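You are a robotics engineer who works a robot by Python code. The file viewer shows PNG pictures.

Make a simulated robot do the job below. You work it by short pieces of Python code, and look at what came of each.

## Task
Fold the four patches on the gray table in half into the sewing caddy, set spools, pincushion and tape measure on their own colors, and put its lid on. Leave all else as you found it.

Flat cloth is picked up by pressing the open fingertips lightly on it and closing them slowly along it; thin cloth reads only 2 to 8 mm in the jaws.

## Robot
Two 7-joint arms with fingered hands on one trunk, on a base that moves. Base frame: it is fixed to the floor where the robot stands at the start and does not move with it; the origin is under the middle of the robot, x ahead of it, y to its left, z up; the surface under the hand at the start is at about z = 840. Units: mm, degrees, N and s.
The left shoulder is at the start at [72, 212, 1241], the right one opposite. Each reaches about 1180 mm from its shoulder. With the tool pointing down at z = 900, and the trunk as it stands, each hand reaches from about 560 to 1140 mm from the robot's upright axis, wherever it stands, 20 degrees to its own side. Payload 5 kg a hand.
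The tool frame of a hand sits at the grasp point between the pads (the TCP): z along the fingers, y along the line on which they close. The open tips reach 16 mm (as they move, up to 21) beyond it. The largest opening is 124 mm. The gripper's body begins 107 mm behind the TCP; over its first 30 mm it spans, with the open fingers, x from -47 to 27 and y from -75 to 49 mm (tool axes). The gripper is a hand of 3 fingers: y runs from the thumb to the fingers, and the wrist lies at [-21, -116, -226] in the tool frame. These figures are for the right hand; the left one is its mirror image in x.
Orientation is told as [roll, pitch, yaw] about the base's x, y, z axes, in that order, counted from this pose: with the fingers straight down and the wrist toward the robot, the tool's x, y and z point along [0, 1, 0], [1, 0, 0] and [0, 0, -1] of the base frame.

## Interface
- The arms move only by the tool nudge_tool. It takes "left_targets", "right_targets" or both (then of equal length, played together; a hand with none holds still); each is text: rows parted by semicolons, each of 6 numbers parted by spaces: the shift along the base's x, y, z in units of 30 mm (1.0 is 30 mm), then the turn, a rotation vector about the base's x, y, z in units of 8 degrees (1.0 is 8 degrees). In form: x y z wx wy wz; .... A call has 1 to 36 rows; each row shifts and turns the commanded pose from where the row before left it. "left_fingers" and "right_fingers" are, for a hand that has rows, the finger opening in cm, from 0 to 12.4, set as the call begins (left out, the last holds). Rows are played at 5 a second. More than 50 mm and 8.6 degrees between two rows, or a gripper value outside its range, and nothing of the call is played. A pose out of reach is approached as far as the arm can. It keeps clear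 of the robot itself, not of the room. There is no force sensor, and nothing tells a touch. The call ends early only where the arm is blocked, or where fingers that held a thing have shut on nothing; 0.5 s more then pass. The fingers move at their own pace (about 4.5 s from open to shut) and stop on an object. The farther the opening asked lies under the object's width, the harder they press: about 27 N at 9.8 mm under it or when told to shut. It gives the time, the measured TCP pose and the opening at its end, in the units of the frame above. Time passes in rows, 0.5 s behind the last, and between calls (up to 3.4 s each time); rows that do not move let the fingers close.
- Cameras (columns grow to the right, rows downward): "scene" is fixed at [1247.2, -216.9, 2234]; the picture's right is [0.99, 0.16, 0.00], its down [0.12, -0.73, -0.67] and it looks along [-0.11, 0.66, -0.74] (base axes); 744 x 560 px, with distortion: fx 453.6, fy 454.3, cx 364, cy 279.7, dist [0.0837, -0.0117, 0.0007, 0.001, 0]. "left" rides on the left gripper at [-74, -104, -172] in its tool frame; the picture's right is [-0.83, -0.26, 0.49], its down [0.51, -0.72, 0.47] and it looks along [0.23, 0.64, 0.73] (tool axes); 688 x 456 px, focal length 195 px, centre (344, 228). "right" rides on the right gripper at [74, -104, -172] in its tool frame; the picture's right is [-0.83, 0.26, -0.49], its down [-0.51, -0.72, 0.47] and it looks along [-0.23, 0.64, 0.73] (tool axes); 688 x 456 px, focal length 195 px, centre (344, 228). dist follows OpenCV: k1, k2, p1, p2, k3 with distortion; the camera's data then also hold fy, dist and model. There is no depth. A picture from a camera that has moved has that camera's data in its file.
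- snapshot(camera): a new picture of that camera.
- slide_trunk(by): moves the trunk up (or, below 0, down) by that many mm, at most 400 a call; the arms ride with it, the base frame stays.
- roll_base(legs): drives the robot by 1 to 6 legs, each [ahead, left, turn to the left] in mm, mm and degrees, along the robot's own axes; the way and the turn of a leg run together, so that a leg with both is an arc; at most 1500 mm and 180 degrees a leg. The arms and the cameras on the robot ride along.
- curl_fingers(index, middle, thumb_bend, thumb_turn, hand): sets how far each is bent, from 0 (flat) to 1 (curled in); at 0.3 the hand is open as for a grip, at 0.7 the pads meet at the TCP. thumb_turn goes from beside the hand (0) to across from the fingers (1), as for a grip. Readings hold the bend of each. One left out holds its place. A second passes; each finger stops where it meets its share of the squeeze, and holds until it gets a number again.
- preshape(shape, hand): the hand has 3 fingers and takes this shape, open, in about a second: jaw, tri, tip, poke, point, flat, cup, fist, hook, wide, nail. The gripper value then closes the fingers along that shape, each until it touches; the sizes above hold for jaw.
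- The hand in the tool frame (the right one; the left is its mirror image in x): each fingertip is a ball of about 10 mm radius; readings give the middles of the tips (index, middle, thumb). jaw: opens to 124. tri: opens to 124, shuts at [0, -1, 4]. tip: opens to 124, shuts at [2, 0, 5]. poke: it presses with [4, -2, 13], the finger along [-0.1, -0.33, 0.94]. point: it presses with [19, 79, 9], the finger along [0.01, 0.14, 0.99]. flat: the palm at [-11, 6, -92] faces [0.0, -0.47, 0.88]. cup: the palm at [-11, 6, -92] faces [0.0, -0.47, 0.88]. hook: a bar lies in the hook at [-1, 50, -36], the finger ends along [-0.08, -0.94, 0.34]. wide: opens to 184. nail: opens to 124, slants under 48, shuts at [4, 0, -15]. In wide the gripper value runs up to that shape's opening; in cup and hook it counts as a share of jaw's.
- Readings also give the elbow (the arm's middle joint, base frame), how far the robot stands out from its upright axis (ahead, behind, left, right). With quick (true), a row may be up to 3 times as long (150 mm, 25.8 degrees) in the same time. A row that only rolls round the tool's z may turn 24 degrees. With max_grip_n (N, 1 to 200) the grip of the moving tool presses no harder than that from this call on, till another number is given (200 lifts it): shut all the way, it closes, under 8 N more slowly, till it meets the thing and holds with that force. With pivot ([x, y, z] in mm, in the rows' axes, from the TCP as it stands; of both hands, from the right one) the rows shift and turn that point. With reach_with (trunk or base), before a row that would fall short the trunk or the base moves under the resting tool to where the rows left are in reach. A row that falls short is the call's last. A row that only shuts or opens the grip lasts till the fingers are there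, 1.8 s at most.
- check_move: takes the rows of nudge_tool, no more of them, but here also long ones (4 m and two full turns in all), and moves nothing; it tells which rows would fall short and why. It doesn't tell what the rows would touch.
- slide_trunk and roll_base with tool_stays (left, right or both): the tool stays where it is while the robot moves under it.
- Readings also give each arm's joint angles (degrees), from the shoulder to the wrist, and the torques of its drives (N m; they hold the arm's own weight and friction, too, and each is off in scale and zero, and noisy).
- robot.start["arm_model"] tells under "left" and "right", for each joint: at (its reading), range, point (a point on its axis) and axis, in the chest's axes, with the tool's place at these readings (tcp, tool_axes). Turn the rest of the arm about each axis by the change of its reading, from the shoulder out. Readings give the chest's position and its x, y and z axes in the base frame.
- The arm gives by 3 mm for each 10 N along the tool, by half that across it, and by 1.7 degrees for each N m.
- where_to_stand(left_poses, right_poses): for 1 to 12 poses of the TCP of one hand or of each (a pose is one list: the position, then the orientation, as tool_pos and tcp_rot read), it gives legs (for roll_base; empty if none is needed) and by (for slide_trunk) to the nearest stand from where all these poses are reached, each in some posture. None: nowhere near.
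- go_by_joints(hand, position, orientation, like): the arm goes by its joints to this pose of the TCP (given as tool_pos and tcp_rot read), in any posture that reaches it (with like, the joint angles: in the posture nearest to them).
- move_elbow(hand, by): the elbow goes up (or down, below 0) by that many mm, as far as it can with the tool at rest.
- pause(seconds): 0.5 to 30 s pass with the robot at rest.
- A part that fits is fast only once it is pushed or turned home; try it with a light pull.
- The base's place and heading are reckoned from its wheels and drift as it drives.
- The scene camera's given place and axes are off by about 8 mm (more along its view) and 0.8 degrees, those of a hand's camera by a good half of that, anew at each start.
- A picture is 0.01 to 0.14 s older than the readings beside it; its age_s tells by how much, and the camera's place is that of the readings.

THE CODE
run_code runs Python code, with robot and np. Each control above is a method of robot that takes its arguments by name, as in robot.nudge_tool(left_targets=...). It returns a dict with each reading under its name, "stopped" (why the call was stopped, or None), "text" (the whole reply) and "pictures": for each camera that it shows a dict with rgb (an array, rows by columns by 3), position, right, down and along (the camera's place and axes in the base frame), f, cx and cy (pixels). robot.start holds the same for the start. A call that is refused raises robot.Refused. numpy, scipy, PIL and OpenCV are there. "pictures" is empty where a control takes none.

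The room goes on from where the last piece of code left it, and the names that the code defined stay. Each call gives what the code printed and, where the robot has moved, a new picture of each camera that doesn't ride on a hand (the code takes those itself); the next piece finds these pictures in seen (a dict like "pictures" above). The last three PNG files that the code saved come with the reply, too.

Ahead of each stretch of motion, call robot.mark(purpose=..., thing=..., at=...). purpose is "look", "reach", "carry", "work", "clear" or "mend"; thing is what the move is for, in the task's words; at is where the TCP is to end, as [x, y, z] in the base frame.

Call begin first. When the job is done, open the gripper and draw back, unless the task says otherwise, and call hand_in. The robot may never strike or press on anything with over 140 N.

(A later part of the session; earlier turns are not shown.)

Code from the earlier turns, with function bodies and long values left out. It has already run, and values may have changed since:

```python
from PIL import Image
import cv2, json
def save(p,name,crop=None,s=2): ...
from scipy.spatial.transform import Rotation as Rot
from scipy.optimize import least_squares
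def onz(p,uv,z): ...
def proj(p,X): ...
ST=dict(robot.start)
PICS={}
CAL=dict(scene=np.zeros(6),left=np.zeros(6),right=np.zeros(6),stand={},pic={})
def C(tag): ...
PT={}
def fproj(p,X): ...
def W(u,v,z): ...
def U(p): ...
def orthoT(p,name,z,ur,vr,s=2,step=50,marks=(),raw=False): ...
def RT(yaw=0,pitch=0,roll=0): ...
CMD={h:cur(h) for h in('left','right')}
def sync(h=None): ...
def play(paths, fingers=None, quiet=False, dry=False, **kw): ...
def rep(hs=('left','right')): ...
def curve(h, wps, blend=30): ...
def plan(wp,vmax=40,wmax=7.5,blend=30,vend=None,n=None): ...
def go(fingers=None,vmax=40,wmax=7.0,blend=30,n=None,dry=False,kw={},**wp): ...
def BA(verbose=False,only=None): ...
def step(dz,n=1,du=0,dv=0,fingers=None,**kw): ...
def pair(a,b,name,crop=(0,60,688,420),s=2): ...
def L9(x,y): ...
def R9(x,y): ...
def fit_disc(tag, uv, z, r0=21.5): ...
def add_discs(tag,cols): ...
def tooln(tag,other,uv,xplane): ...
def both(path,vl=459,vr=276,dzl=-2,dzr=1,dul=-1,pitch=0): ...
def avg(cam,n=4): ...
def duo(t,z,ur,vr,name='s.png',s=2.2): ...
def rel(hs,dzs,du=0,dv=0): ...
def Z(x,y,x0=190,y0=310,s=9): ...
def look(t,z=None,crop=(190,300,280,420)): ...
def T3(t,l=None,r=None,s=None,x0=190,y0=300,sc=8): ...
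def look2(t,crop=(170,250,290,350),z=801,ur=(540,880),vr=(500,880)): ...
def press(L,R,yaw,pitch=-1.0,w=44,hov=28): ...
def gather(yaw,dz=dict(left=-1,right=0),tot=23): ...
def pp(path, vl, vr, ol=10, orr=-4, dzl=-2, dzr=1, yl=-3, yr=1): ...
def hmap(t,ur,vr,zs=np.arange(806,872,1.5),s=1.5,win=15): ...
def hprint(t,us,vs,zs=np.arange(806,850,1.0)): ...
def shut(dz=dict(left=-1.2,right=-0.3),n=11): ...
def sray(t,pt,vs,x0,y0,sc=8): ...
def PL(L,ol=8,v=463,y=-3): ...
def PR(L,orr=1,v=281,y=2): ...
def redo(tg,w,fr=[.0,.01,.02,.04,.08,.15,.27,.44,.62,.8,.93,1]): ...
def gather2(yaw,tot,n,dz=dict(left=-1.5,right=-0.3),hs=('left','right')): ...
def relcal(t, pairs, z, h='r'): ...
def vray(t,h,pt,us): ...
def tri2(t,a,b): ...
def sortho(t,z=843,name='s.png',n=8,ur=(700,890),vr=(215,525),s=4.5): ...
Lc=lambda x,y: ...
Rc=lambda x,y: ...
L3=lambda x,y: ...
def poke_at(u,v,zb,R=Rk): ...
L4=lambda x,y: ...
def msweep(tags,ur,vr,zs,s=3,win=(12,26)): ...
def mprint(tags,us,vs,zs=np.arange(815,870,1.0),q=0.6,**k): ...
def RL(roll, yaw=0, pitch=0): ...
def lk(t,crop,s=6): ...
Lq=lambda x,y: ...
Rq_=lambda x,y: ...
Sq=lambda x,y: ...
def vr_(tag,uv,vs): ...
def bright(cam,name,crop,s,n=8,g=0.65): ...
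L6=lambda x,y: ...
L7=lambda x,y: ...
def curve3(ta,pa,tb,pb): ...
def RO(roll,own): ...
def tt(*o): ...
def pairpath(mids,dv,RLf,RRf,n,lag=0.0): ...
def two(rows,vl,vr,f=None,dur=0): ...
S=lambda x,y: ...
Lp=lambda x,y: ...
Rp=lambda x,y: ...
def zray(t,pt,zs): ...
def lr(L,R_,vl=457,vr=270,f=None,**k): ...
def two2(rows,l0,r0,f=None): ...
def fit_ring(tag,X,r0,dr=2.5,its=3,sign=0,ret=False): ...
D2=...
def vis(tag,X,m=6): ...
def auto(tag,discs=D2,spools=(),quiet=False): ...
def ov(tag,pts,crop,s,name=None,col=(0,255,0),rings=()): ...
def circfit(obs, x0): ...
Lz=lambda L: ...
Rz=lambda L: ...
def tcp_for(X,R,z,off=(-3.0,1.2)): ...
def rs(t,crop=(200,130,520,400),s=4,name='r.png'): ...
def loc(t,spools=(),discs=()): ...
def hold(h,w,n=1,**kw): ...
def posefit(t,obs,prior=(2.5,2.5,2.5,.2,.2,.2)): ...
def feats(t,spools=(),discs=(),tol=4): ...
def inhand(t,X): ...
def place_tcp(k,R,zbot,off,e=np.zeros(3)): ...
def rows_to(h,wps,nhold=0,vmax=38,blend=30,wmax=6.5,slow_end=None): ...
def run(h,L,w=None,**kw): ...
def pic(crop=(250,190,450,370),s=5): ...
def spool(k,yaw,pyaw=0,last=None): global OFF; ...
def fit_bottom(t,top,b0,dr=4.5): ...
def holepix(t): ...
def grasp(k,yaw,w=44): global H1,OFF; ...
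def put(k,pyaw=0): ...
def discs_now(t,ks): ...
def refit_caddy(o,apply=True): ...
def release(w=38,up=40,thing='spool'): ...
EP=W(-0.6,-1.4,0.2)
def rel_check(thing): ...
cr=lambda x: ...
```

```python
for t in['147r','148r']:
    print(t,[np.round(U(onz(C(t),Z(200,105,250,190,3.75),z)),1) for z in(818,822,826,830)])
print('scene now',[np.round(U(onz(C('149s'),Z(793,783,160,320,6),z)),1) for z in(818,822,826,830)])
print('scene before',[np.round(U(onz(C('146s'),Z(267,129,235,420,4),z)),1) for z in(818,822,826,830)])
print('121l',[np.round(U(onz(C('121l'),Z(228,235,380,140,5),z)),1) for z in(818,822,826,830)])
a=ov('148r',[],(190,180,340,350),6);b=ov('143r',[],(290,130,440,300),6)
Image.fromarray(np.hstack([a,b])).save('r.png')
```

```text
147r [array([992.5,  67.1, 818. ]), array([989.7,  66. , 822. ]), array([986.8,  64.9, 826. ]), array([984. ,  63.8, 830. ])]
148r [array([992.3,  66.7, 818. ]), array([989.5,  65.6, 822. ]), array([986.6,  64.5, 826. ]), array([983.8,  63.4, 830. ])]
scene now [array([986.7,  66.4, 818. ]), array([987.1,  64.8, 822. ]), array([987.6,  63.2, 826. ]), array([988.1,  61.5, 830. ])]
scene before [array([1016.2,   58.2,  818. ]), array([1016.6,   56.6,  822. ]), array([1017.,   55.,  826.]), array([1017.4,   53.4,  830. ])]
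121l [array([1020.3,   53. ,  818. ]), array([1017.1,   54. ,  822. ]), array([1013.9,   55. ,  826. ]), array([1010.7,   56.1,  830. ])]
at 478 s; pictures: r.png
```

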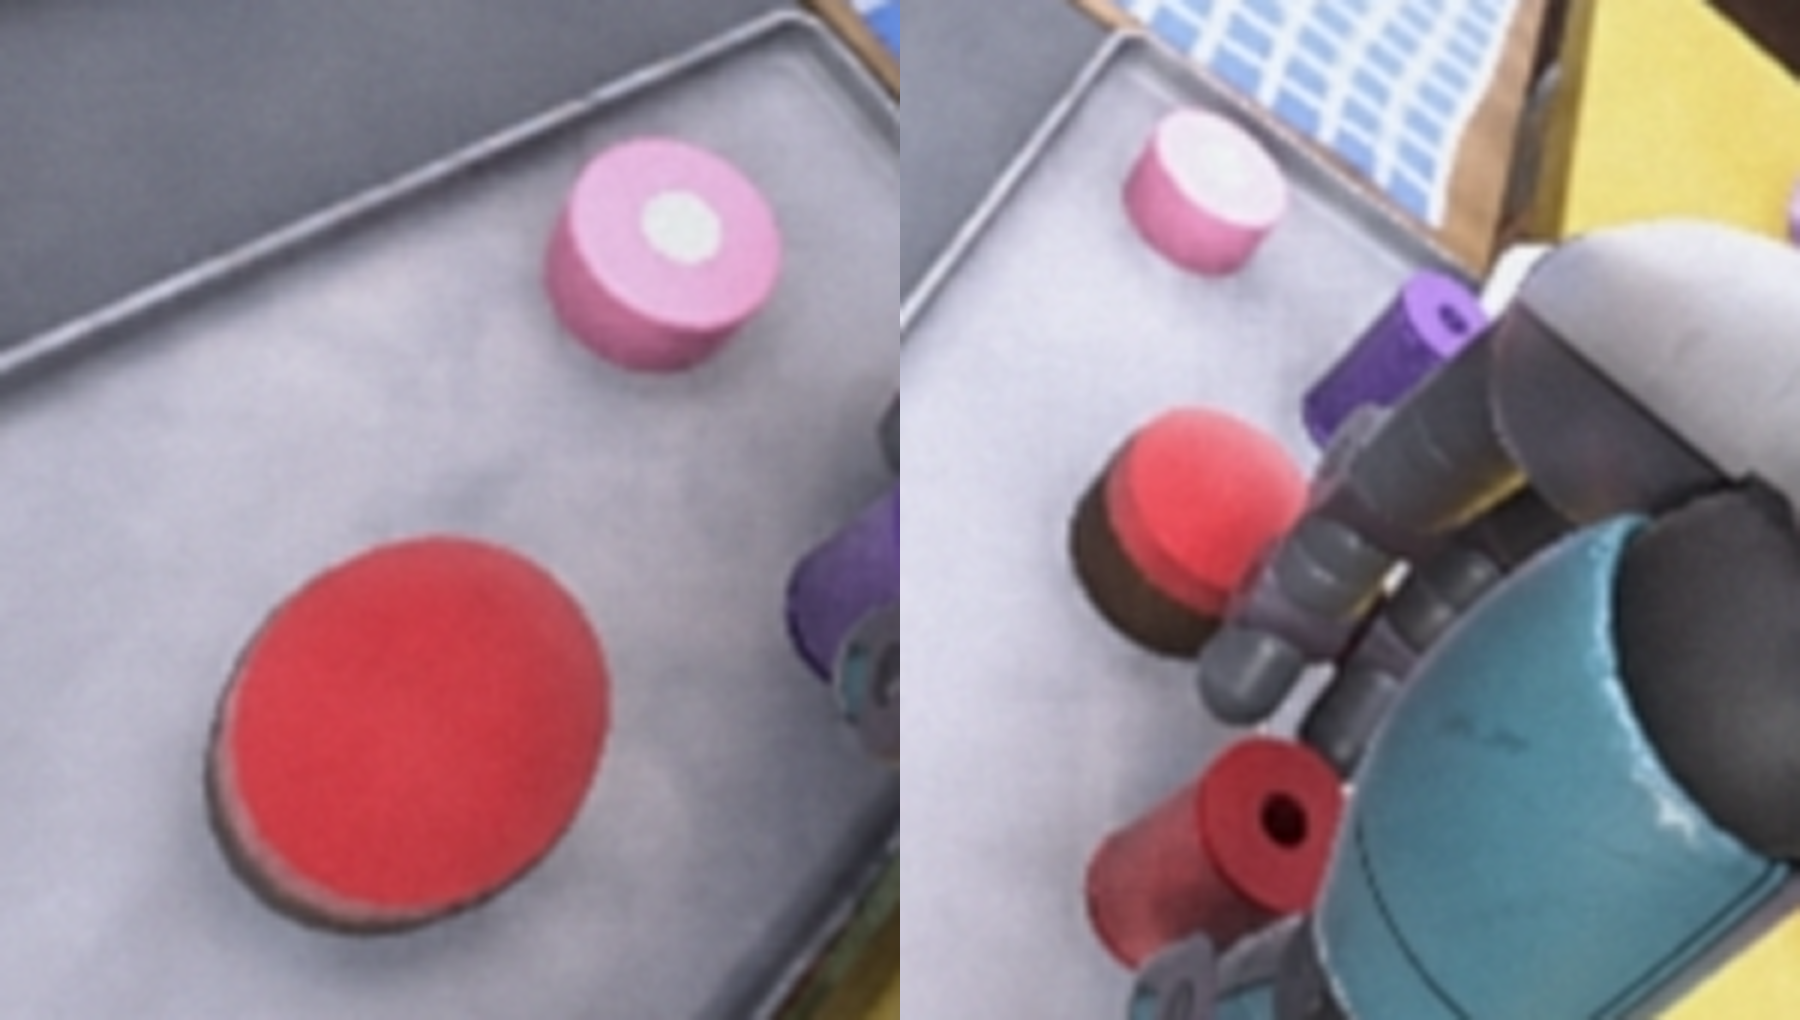

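```python
def cf(obs,x0,fix={}):
    free=[i for i in range(4) if i not in fix]
    def full(y):
        x=np.array(x0,float);x[free]=y
        for i,v in fix.items():x[i]=v
        return x
    def f(y):
        x=full(y);c0=W(*x[:3]);r=[]
        for t,L in obs:
            c=C(t)
            for uv in L:
                X=onz(c,np.array(uv,float),x[2]);d=X[:2]-c0[:2];Y=np.r_[c0[:2]+d/np.linalg.norm(d)*x[3],x[2]]
                r.append(np.linalg.norm(proj(c,Y)[0]-uv)*np.sign(np.linalg.norm(d)-x[3]))
        return r
    s=least_squares(f,np.array(x0,float)[free]);return np.round(full(s.x),1).tolist(),round(np.sqrt(np.mean(s.fun**2)),2)
A=lambda L:('148r',[Z(x,y,190,180,6) for x,y in L]);B=lambda L:('143r',[Z(x-900,y,290,130,6) for x,y in L])
print('tape bottom',cf([A([(546,275),(560,315),(590,350),(650,372),(710,350)])],(987,64,802,20),{2:802}))
for z in(820,822,824,826):print('tape top',cf([A([(570,210),(655,139),(781,245),(700,328),(610,290),(745,172)])],(987,64,z,20),{2:z}))
print('cush bottom',cf([A([(205,780),(222,850),(260,900),(360,936)]),B([(1070,545),(1095,610),(1135,645),(1180,658)]),('121l',Lz([(436,450),(470,495),(540,514),(610,495),(645,450)])),('121r',Rz([(1036,415),(1055,465),(1105,487),(1150,472)]))],(895,20,802,26)))
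print('cush base top',cf([A([(218,770),(240,850),(290,895),(370,920)]),B([(1108,500),(1130,560),(1175,603),(1215,615)]),('121l',Lz([(437,420),(475,468),(540,484),(605,468),(648,420)])),('121r',Rz([(1050,400),(1070,455),(1120,478),(1170,458)]))],(895,20,820,26)))
print('cush red shoulder',cf([A([(232,750),(255,835),(305,885),(385,905)]),B([(1127,480),(1150,540),(1190,578),(1230,585)])],(895,20,830,26)))
print('cush outline',cf([A([(300,580),(440,535),(560,580),(610,690),(560,830)]),B([(1190,407),(1260,425),(1300,470)])],(895,20,832,26)))
a=ov('131r',[],(60,90,330,250),6,'r.png')
```

```text
tape bottom ([986.6, 64.4, 802.0, 20.0], np.float64(0.16))
tape top ([991.0, 65.9, 820.0, 22.4], np.float64(0.22))
tape top ([989.5, 65.4, 822.0, 22.2], np.float64(0.22))
tape top ([988.1, 64.8, 824.0, 21.9], np.float64(0.22))
tape top ([986.7, 64.2, 826.0, 21.7], np.float64(0.22))
cush bottom ([897.3, 19.7, 802.9, 26.6], np.float64(0.33))
cush base top ([896.9, 20.0, 822.4, 25.7], np.float64(0.53))
cush red shoulder ([897.0, 20.1, 831.2, 24.6], np.float64(0.65))
cush outline ([896.9, 20.2, 832.2, 25.3], np.float64(0.33))
at 478 s; pictures: r.png
```

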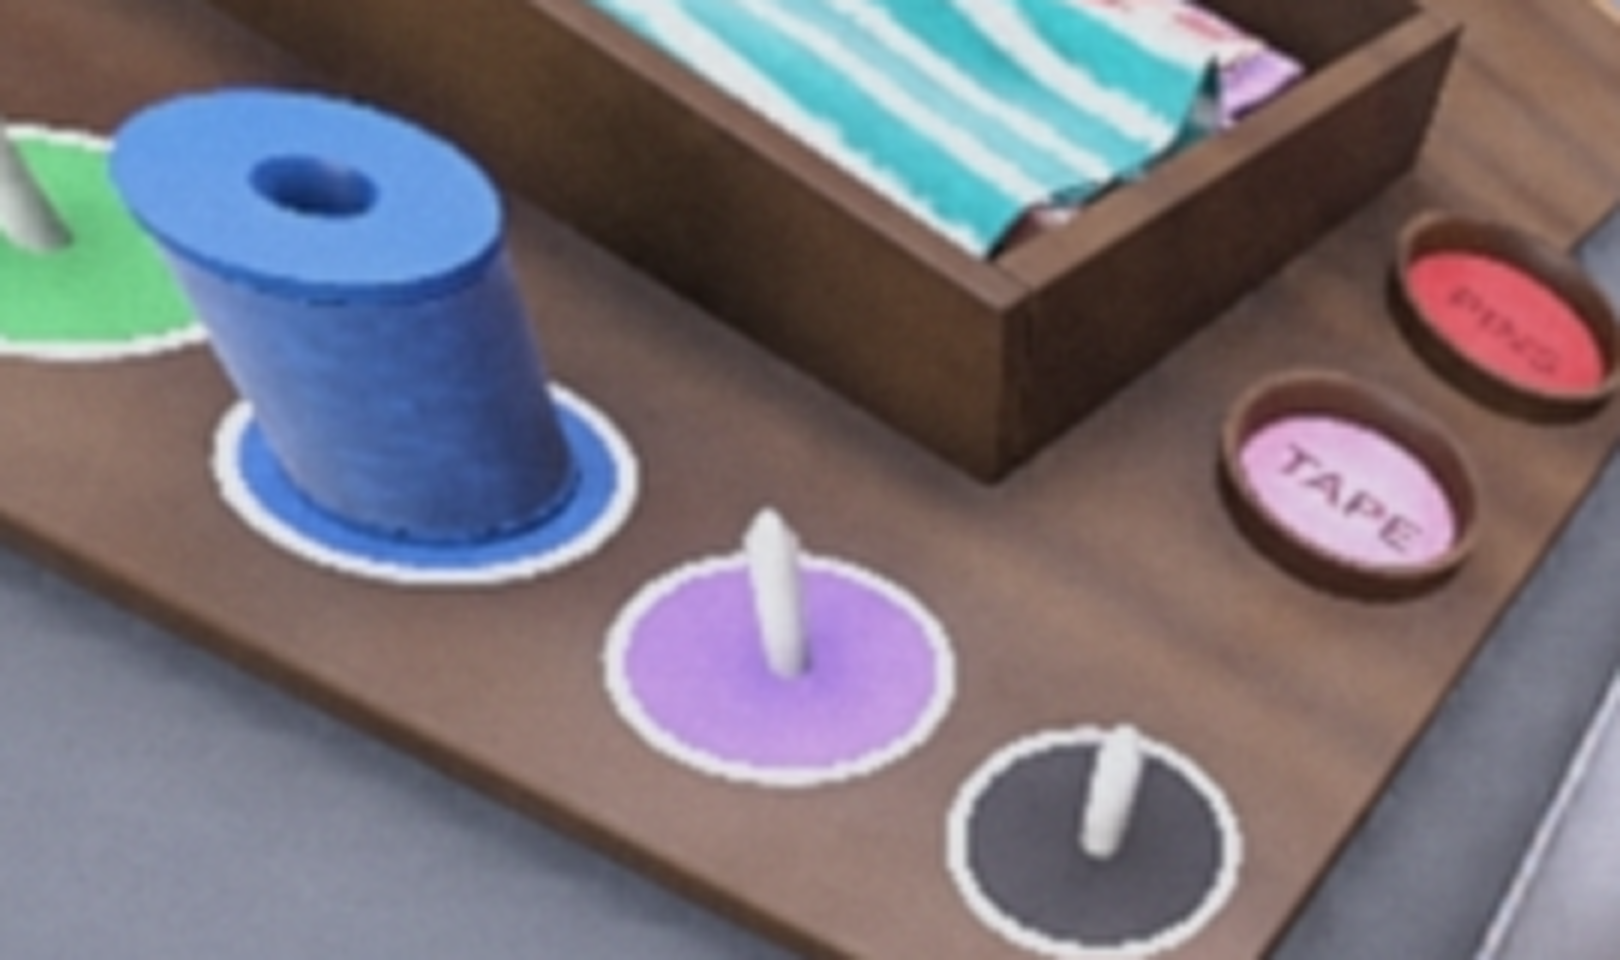

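```python
b0,r0_=W(653.8,167.2,814.7),W(654.1,494.8,814.7);b1,r1=PT['blackD'],PT['redD']
ang=np.arctan2(*(r1-b1)[1::-1])-np.arctan2(*(r0_-b0)[1::-1]);print('turn',np.degrees(ang),U(b1),U(r1))
mv=lambda X:b1+Rot.from_euler('z',ang).apply(X-b0)
PT['cad_tape']=mv(W(757,175.5,814.7));PT['cad_pins']=mv(W(845.6,175,814.7));print(U(PT['cad_tape']),U(PT['cad_pins']))
CAL['pic']['131r']=np.r_[W(0,-1.6,0.4),0,0,0]
G=lambda L:('131r',[Z(x,y,60,90,6) for x,y in L])
for z in(823,825,827):print(cf([G([(1218,440),(1300,368),(1420,410),(1479,505),(1400,582),(1290,548)])],(760,173,z,29),{2:z}))
print(cf([G([(1222,480),(1240,528),(1300,580),(1385,603)])],(760,173,814.7,29),{2:814.7}))
rg=[(PT['cad_tape']+[0,0,10],29.3),(PT['cad_pins']+[0,0,10],34),(PT['cad_tape'],25.5),(PT['cad_pins'],30.5)]
a=ov('131r',[],(240,110,350,200),8,rings=rg);b=ov('143r',[],(120,130,300,310),4,rings=rg)
Image.fromarray(np.hstack([a,b])).save('r.png')
```

```text
turn -1.301467076955487 [656.2 168.6 814.7] [663.9 496.1 814.7]
[759.5 174.5 814.7] [848.1 172.  814.7]
([759.3, 175.3, 823.0, 29.4], np.float64(0.46))
([757.2, 174.8, 825.0, 29.1], np.float64(0.46))
([755.1, 174.3, 827.0, 28.8], np.float64(0.46))
([758.1, 173.6, 814.7, 27.4], np.float64(0.02))
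at 478 s; pictures: r.png
```

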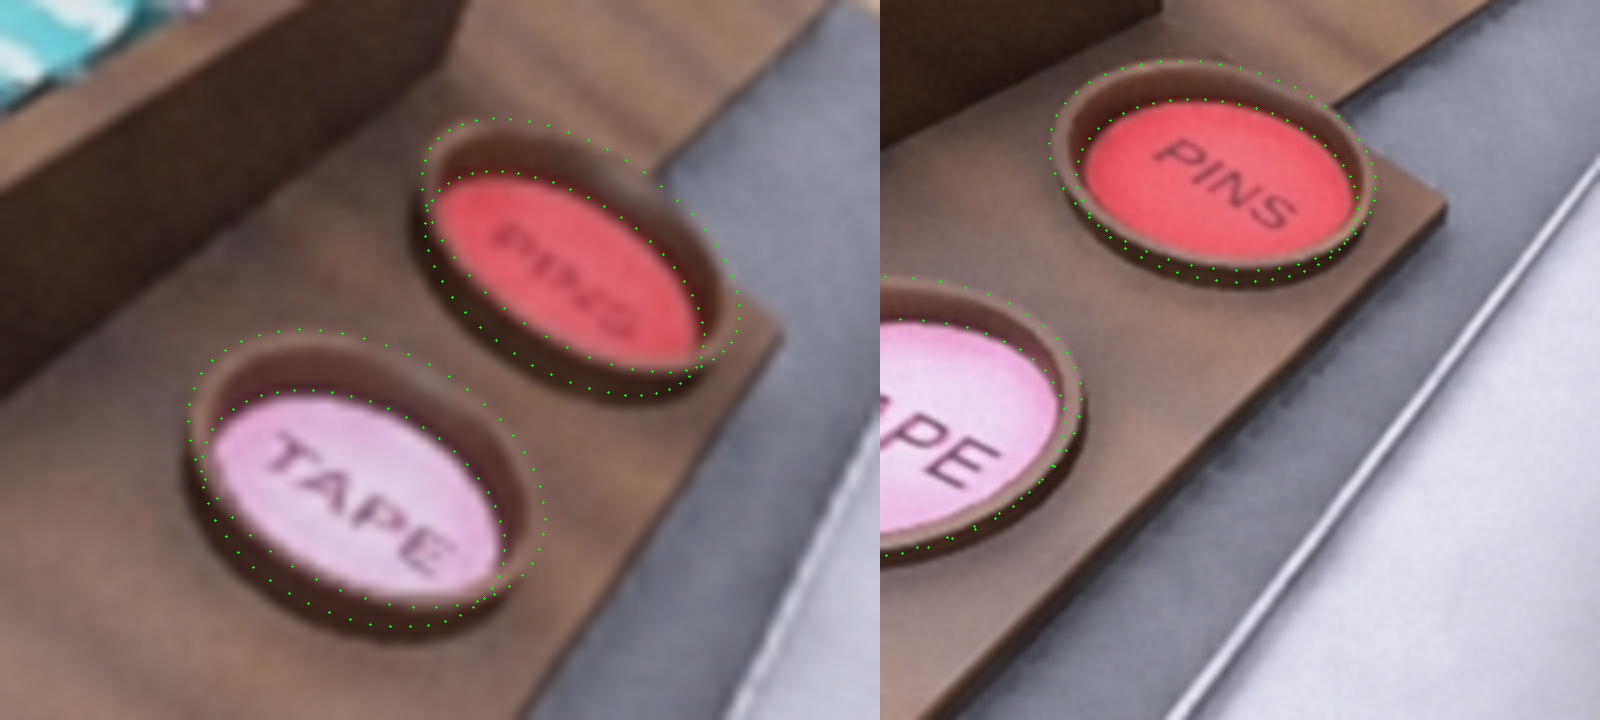

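```python
rel_check('purple spool')
PT['cush']=W(897,20,802.3);PT['tape']=W(986.7,64.3,802.2)
R=RT(0);pg=tcp_for(PT['cush']-W(0,-1.2,0),R,830,(-3.6,1.2));p0,R0_=CMD['right']
robot.mark(purpose='reach',thing='pincushion',at=pg.tolist())
run('right',rows_to('right',[(p0*.75+pg*.25+[0,0,28],R0_),(pg+[0,0,68],R),(pg,R)],blend=30,slow_end=(25,14)),68)
t1,i1=pic();CAL['pic'][t1]=np.r_[W(0,-1.2,0.3),0,0,0]
i1=ov(t1,[],(260,200,440,360),5,rings=[(PT['cush'],26.4),(PT['cush']+[0,0,20],25.8),(PT['cush']+[0,0,29],24.8)])
Image.fromarray(i1).save('r.png');print(inhand(t1,PT['cush']))
```

```text
right t 480.2 uvz [656.2 230.2 902.5] err [-0.2  0.6  0.5] rot [-0.1  0.2  0.1] w 37.1 tips [[8.6, 28.2, 4.5], [-15.3, 29.7, 5.2], [0.6, -29.5, 3.7]] tipz [897.9 897.2 898.9] 
   tq [30.9, -0.68, 15.91, 0.36, -1.34, 0.32, 0.06] q [113.2, 58.5, -101.3, 127.6, 42.5, -70.3, 80.4]
150r {'purple': [-0.3, -0.1], 'blue': [-0.2, -0.2], 'green': [-0.4, -0.3], 'yellow': [-0.3, -0.3], 'orange': [-0.2, -0.6], 'red': [-0.1, -1.0]}
right t 483.6 uvz [896.4  25.7 829.7] err [ 0.6  0.9 -0.3] rot [ 0.  -0.1  0.2] w 64.8 tips [[8.2, 42.5, 5.7], [-15.6, 43.0, 5.2], [0.0, -45.5, 4.2]] tipz [824.1 824.6 825.4] 
   tq [40.8, 1.64, 16.77, -1.06, -0.53, 0.85, 0.12] q [109.8, 53.6, -101.8, 80.8, 62.9, -41.0, 42.8]
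[-4.5  0.5 27.7]
at 484 s; pictures: scene, r.png
```

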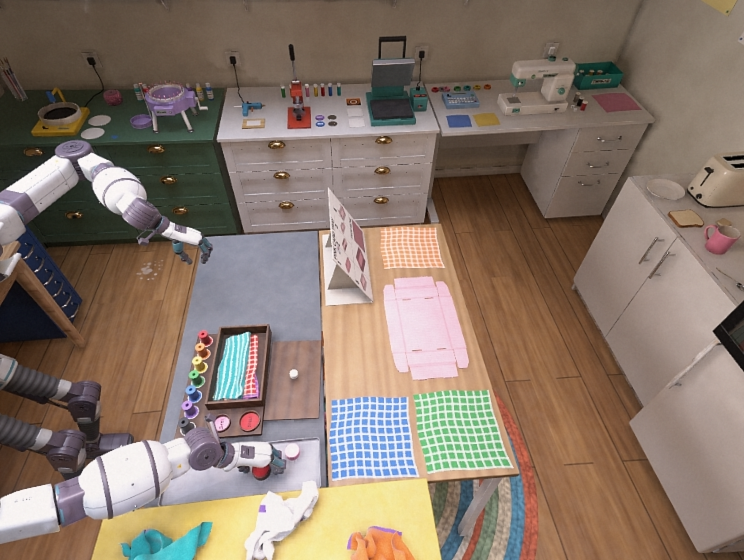

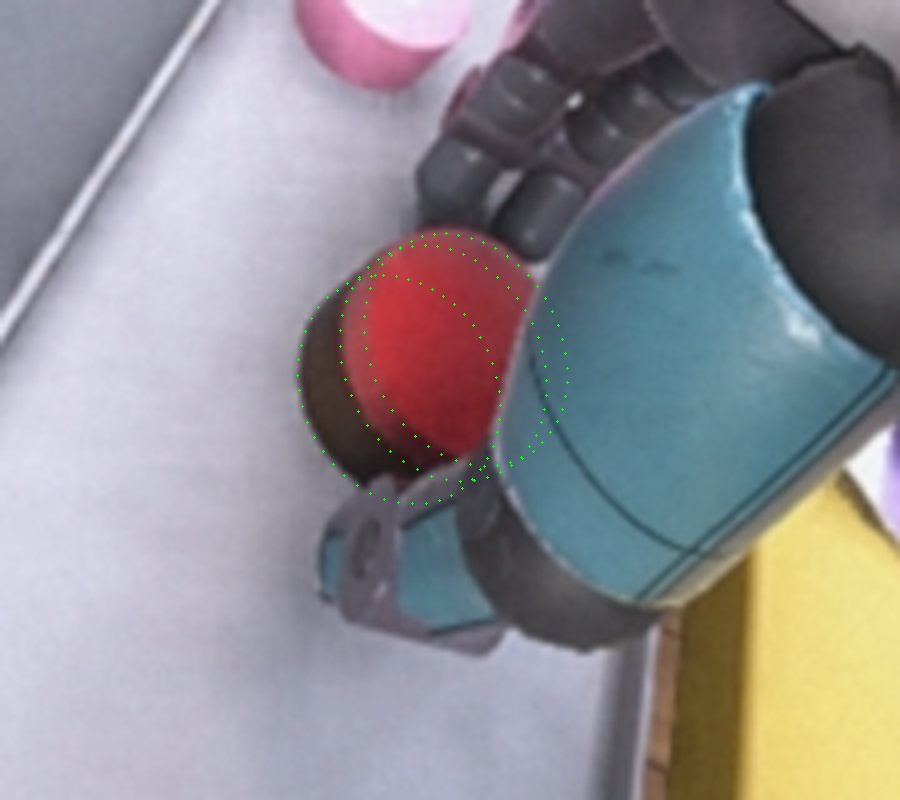

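```python
def fit_arc(t,b0,r,a_lo,a_hi,dr=4):
    q=PICS[t];e=CAL['pic'][t];c=C(t);im=np.asarray(q['rgb']).astype(np.float32);b=np.array(b0,float)
    Wd=lambda x:q['tp']+e[:3]+np.atleast_2d(x)@q['tR'].T
    for it in range(3):
        A=[];y=[];rr=np.arange(-dr,dr+.01,0.1) if it==0 else np.arange(-2,2.01,0.1)
        for a in np.radians(np.linspace(a_lo,a_hi,24)):
            n=np.array([np.cos(a),np.sin(a),0]);u=fproj(c,Wd(b+np.outer(r+rr,n))).astype(np.float32);v=cv2.remap(im,u[:,:1],u[:,1:],cv2.INTER_CUBIC)[:,0]
            m=np.convolve(np.linalg.norm(np.diff(v,axis=0),axis=1),np.ones(5),'same');i=np.argmax(m)
            w=np.where((m>0.5*m[i])&(abs(np.arange(len(m))-i)<12),m,0);A.append(n[:2]);y.append(w@(rr[1:]+rr[:-1])/2/w.sum())
        A=np.array(A);y=np.array(y);s=least_squares(lambda x:A@x-y,[0,0],loss='cauchy',f_scale=0.3);b[:2]+=s.x
    return np.round(b,1),round(float(np.median(abs(s.fun))),2)
b=inhand(t1,PT['cush']);f0=fit_arc(t1,b,26.4,-45,35);print(f0)
hold('right',0,1,max_grip_n=8)
t2,i2=pic();CAL['pic'][t2]=CAL['pic'][t1];f1=fit_arc(t2,b,26.4,-35,35);print(f1)
OFF=f1[0];q=PICS[t2];Xb=q['tp']+CAL['pic'][t2][:3]+q['tR']@OFF
ov(t2,[],(260,200,440,360),5,'l.png',rings=[(Xb,26.4),(Xb+[0,0,20],25.8),(Xb+[0,0,29],24.8)])
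assert 40<ST['right_width']<56 and np.linalg.norm(OFF-b)<5
pg,R=CMD['right'];pd=PT['cad_pins']+[0,0,2]-R@OFF-W(0.3,-0.3,0.3)
robot.mark(purpose='carry',thing='pincushion',at=pd.tolist())
run('right',rows_to('right',[(pg+[0,0,52],R),(pd+[0,0,38],R),(pd+[0,0,15],R)],blend=20,vmax=30))
t3,i3=pic();CAL['pic'][t3]=np.r_[W(0,-1.2,0.3),0,0,0];q=PICS[t3];Xb=q['tp']+CAL['pic'][t3][:3]+q['tR']@OFF;print(U(Xb),U(PT['cad_pins']))
ov(t3,[],(240,200,440,400),5,'r.png',rings=[(Xb,26.4),(PT['cad_pins']+[0,0,8.5],34),(PT['cad_tape']+[0,0,8.5],29.3)]);
```

```text
(array([-4.6,  0.8, 27.7]), 0.07)
right t 485.2 uvz [896.3  25.6 830. ] err [0.5 0.8 0. ] rot [ 0.  -0.1  0.2] w 45.5 tips [[7.9, 31.9, 4.4], [-16.7, 32.3, 5.3], [-0.1, -35.5, 3.9]] tipz [825.7 824.8 826. ] 
   tq [40.48, 1.92, 16.98, -1.46, -0.6, 0.95, 0.03] q [109.8, 53.7, -101.8, 80.8, 62.9, -41.0, 42.9]
(array([-4.7,  1.4, 27.7]), 0.11)
right t 487.7 uvz [846.6 177.4 859.1] err [ 0.3  0.4 -0. ] rot [-0.   0.1  0.1] w 45.1 tips [[7.9, 31.9, 4.4], [-16.7, 32.3, 5.3], [-0.1, -35.5, 3.9]] tipz [854.6 853.7 855.3] 
   tq [40.63, 0.05, 17.89, -0.33, -0.95, 0.57, -0.01] q [111.6, 49.4, -101.1, 96.3, 50.9, -53.9, 63.3]
[848.  171.5 831.7] [848.1 172.  814.7]
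at 488 s; pictures: scene, l.png, r.png
```

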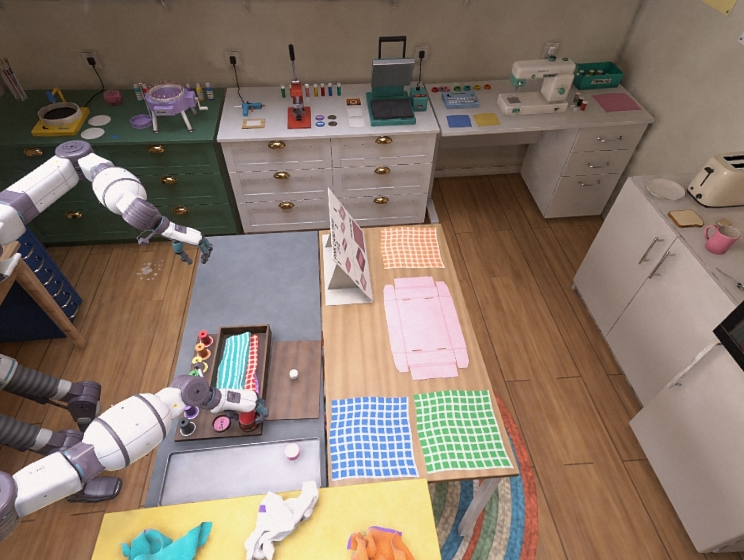

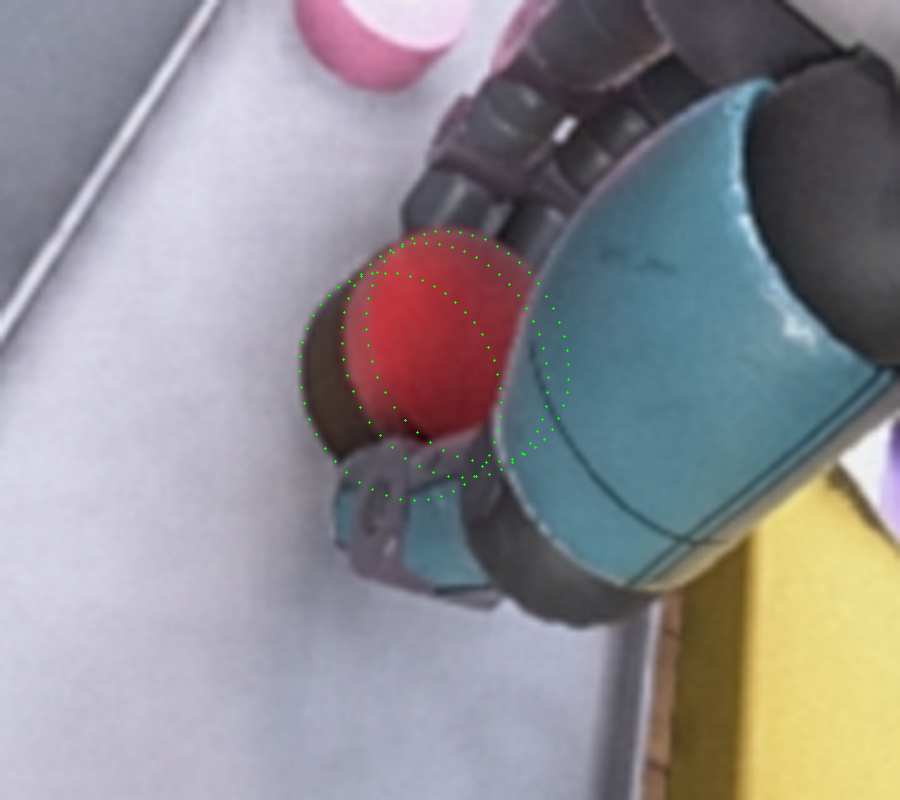

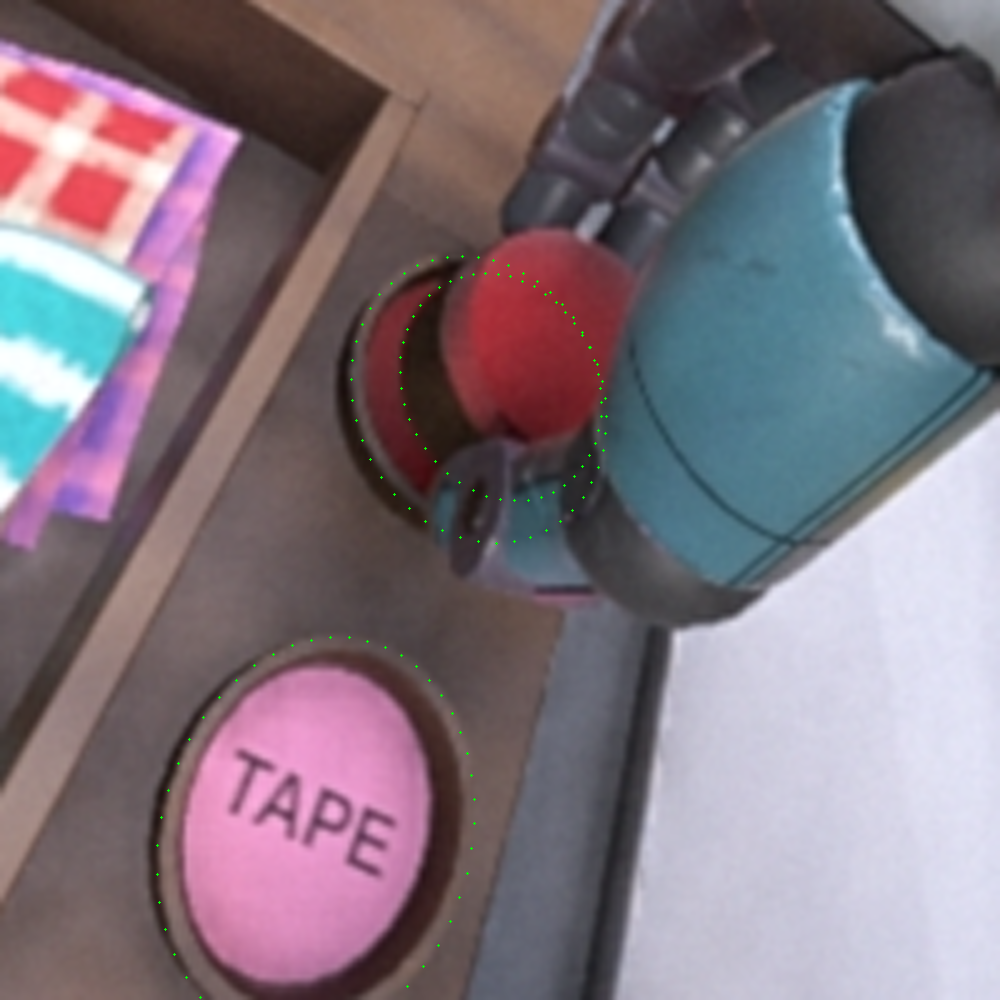

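```python
p0,R=CMD['right']
go(right=[(p0+W(-0.3,0.7,-16),R)],vmax=8)
t,i0=pic((240,200,440,400),4)
robot.mark(purpose='clear',thing='pincushion',at=(p0+[0,0,25]).tolist())
p0,R=CMD['right'];play({'right':[(p0+W(du,0,dz),R) for du,dz in[(-.5,0),(-1,0),(-1,1),(-1,5),(-1,15),(-1,32),(-1,42)]]},{'right':61},max_grip_n=1.5,quiet=True)
t,i1=pic((240,200,440,400),4);Image.fromarray(np.hstack([i0,i1])).save('l.png')
R=RT(5);pg=tcp_for(PT['tape']-W(0,-1.5,0),R,827,(-3.6,1.4));p0,R0_=CMD['right']
robot.mark(purpose='reach',thing='tape measure',at=pg.tolist())
run('right',rows_to('right',[(pg+[0,0,58],R),(pg,R)],blend=30,slow_end=(22,12),vmax=32),58)
t1,i1=pic();CAL['pic'][t1]=np.r_[W(0,-1.5,0.2),0,0,0]
ov(t1,[],(260,200,440,360),5,'r.png',rings=[(PT['tape'],20.5),(PT['tape']+[0,0,24],21.7)]);print(inhand(t1,PT['tape']))
```

```text
right t 488.9 uvz [846.4 178.1 845.3] err [0.3 0.4 2.2] rot [-0.1 -0.1  0.1] w 45.1 tips [[7.9, 31.9, 4.4], [-16.7, 32.3, 5.3], [-0.1, -35.5, 3.9]] tipz [840.9 840.1 841.3] 
   tq [38.25, 0.87, 15.15, 0.79, -0.57, 0.5, 0.03] q [110.3, 49.1, -101.0, 95.8, 49.4, -53.1, 64.0]
right t 494.4 uvz [985.   69.1 827.5] err [ 0.  -0.1  0.5] rot [ 0.1  0.  -0.2] w 57.7 tips [[9.6, 38.7, 3.9], [-15.6, 37.8, 4.2], [-0.1, -39.9, 3.6]] tipz [823.6 823.3 823.9] 
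   tq [46.7, 1.07, 14.56, -1.95, -0.3, 1.22, -0.08] q [108.3, 41.0, -99.2, 61.8, 75.3, -39.0, 26.2]
[-3.5  1.4 25.5]
at 494 s; pictures: scene, l.png, r.png
```

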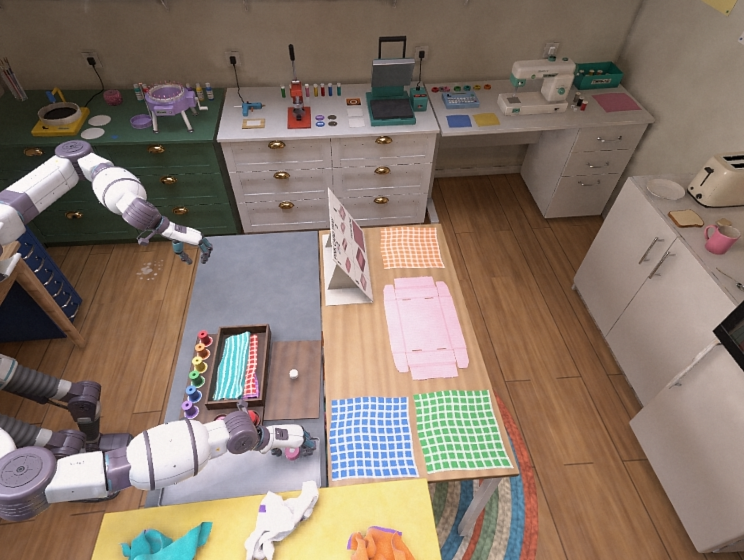

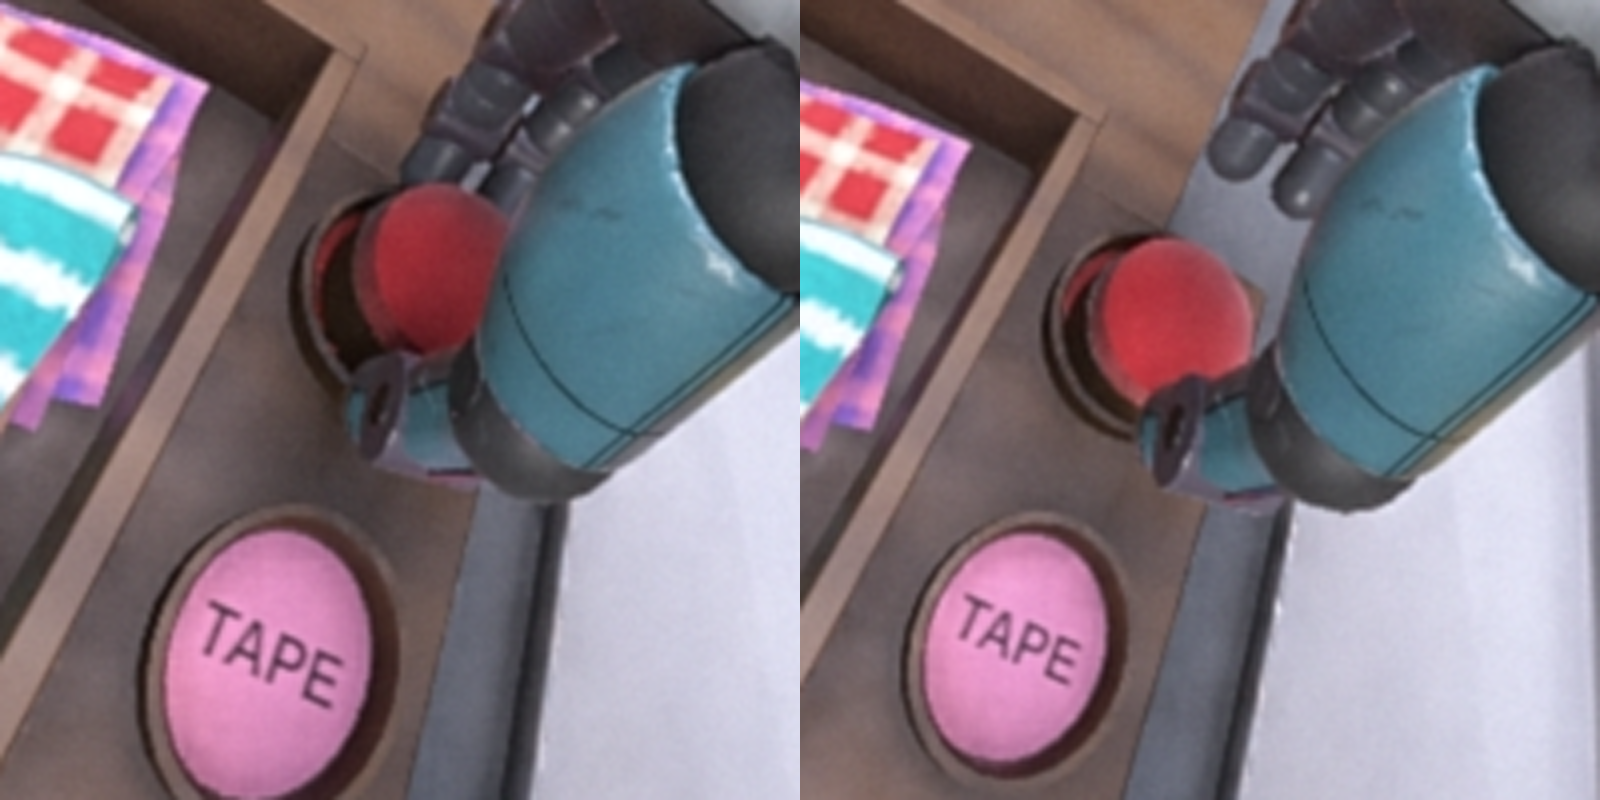

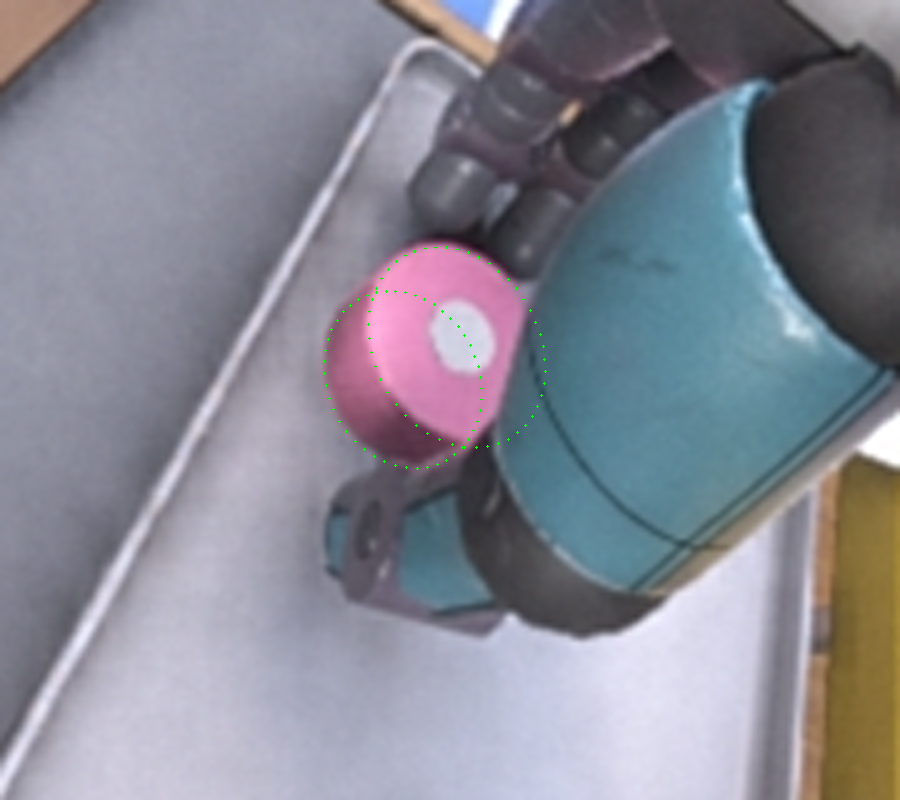

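```python
b=inhand(t1,PT['tape']);f0=fit_arc(t1,b,20.5,-45,35);print(f0)
hold('right',0,1,max_grip_n=8)
t2,i2=pic();CAL['pic'][t2]=CAL['pic'][t1];f1=fit_arc(t2,b,20.5,-35,35);print(f1)
OFF=f1[0];q=PICS[t2];Xb=q['tp']+CAL['pic'][t2][:3]+q['tR']@OFF
ov(t2,[],(260,200,440,360),5,'l.png',rings=[(Xb,20.5),(Xb+[0,0,24],21.7)])
assert 28<ST['right_width']<46 and np.linalg.norm(OFF-b)<5
pg,R=CMD['right'];Rq=RT(0);pd=PT['cad_tape']+W(-0.4,0.5,5)-Rq@OFF-W(0.3,-0.8,0.3)
robot.mark(purpose='carry',thing='tape measure',at=pd.tolist())
run('right',rows_to('right',[(pg+[0,0,68],R),(pd+[0,0,50],Rq),(pd+[0,0,13],Rq)],blend=22,vmax=32))
t3,i3=pic();CAL['pic'][t3]=np.r_[W(0,-1.2,0.3),0,0,0];q=PICS[t3];Xb=q['tp']+CAL['pic'][t3][:3]+q['tR']@OFF;print(U(Xb),U(PT['cad_tape']))
ov(t3,[],(240,160,440,360),5,'r.png',rings=[(Xb,20.5),(PT['cad_pins']+[0,0,8.5],34),(PT['cad_tape']+[0,0,8.5],29.3)]);
```

```text
(array([-2.9,  3. , 25.5]), 0.09)
right t 496.1 uvz [985.   69.2 827.1] err [ 0.1 -0.   0.1] rot [ 0.1  0.  -0.3] w 34.3 tips [[8.5, 27.4, 5.8], [-16.6, 25.8, 5.1], [1.1, -30.0, 3.7]] tipz [821.3 822.  823.4] 
   tq [47.31, 2.09, 14.9, -2.02, -0.43, 1.14, 0.07] q [108.3, 41.0, -99.2, 61.8, 75.3, -38.9, 26.2]
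(array([-2.4,  1.9, 25.5]), 0.09)
right t 499.2 uvz [756.9 179.  858.5] err [-0.1  0.8  0.6] rot [ 0.   0.2 -0. ] w 34.3 tips [[8.5, 27.4, 5.8], [-15.5, 26.4, 5.4], [1.2, -31.5, 4.0]] tipz [852.6 853.  854.6] 
   tq [35.24, 1.07, 17.6, 0.44, -1.01, 0.72, -0.02] q [111.1, 56.5, -101.9, 110.9, 44.8, -58.5, 71.0]
[758.7 175.5 833.3] [759.5 174.5 814.7]
at 499 s; pictures: scene, l.png, r.png
```

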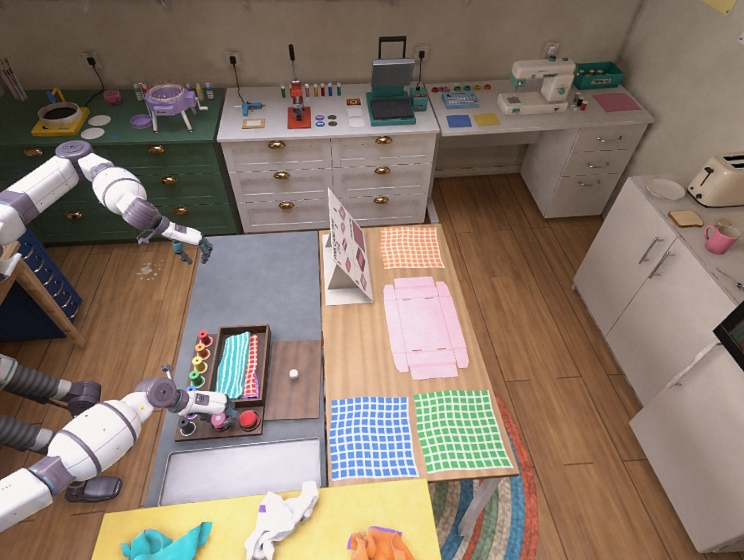

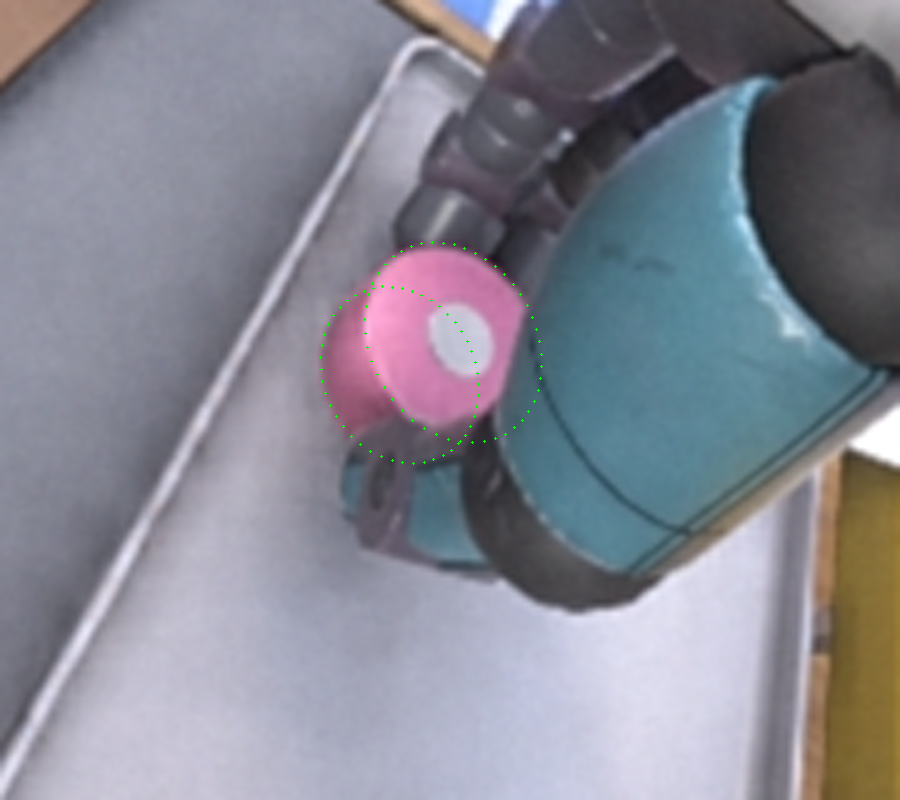

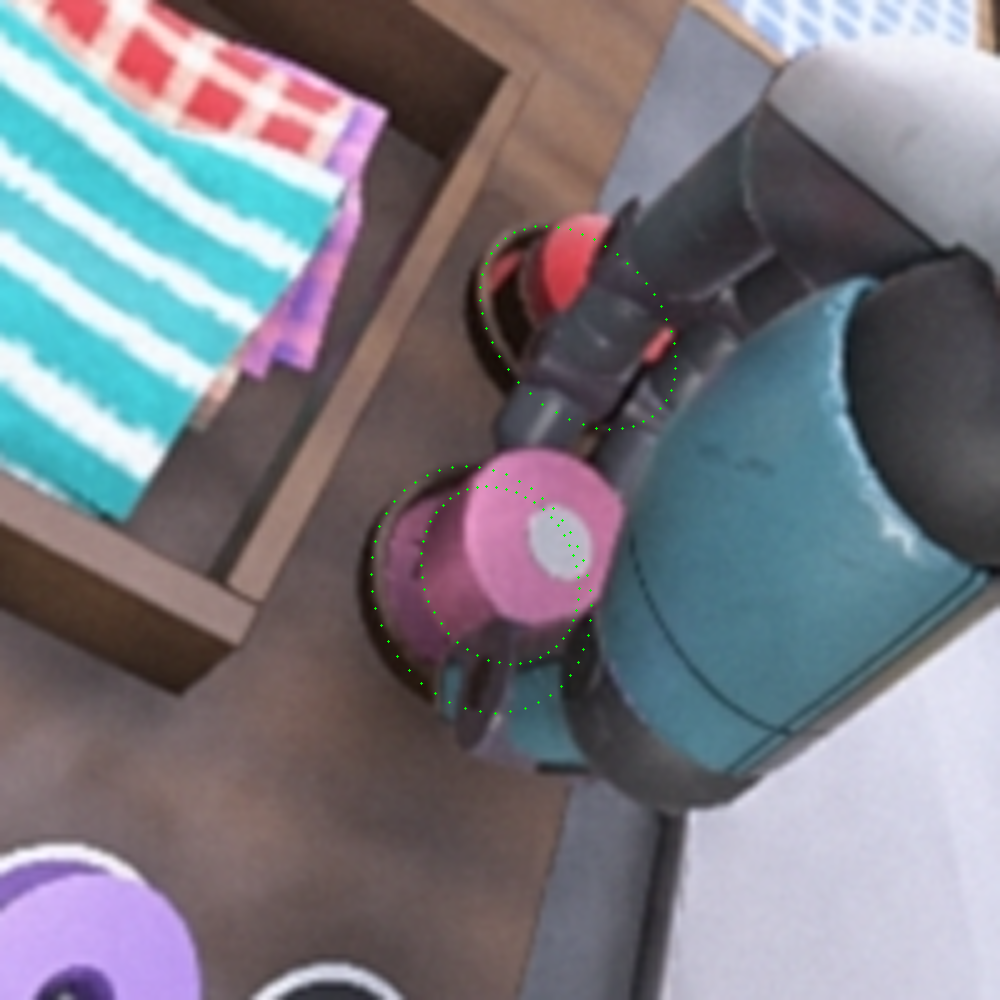

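```python
p0,R=CMD['right']
go(right=[(p0+W(0.3,-0.4,-12.5),R)],vmax=8)
robot.mark(purpose='clear',thing='tape measure',at=(p0+[0,0,45]).tolist())
p0,R=CMD['right'];play({'right':[(p0+W(du,dv,dz),R) for du,dv,dz in[(-.5,0,0),(-1,0,0),(-1,0,1),(-1,0,5),(-1,0,15),(0,0,32),(4,3,50),(10,8,62),(13,10,66)]]},{'right':49},max_grip_n=1.5)
t,i1=pic((100,60,460,400),4);Image.fromarray(i1).save('r.png');print(t)
save(avg('scene',6),'s.png',(160,310,340,460),7)
```

```text
right t 500.2 uvz [757.9 178.6 845.8] err [0.6 0.8 0.4] rot [ 0.   0.2 -0. ] w 34.3 tips [[8.5, 27.4, 5.8], [-14.8, 24.7, 4.5], [1.2, -31.5, 4.0]] tipz [839.9 841.2 841.9] 
   tq [34.07, 0.13, 16.06, 1.22, -1.02, 0.5, 0.02] q [109.9, 56.2, -101.9, 110.2, 43.6, -57.7, 71.4]
right t 503.3 uvz [770.4 189.  911.9] err [0.2 1.2 0.5] rot [-0.   0.2  0. ] w 49.0 tips [[9.1, 34.1, 4.8], [-14.9, 34.3, 5.5], [0.9, -35.5, 4.1]] tipz [907.  906.3 907.9] 
   tq [35.69, -0.51, 17.32, 0.33, -1.11, 0.69, 0.1] q [114.8, 55.6, -99.8, 110.8, 50.1, -61.7, 68.1]
159r
at 503 s; pictures: scene, r.png, s.png
```

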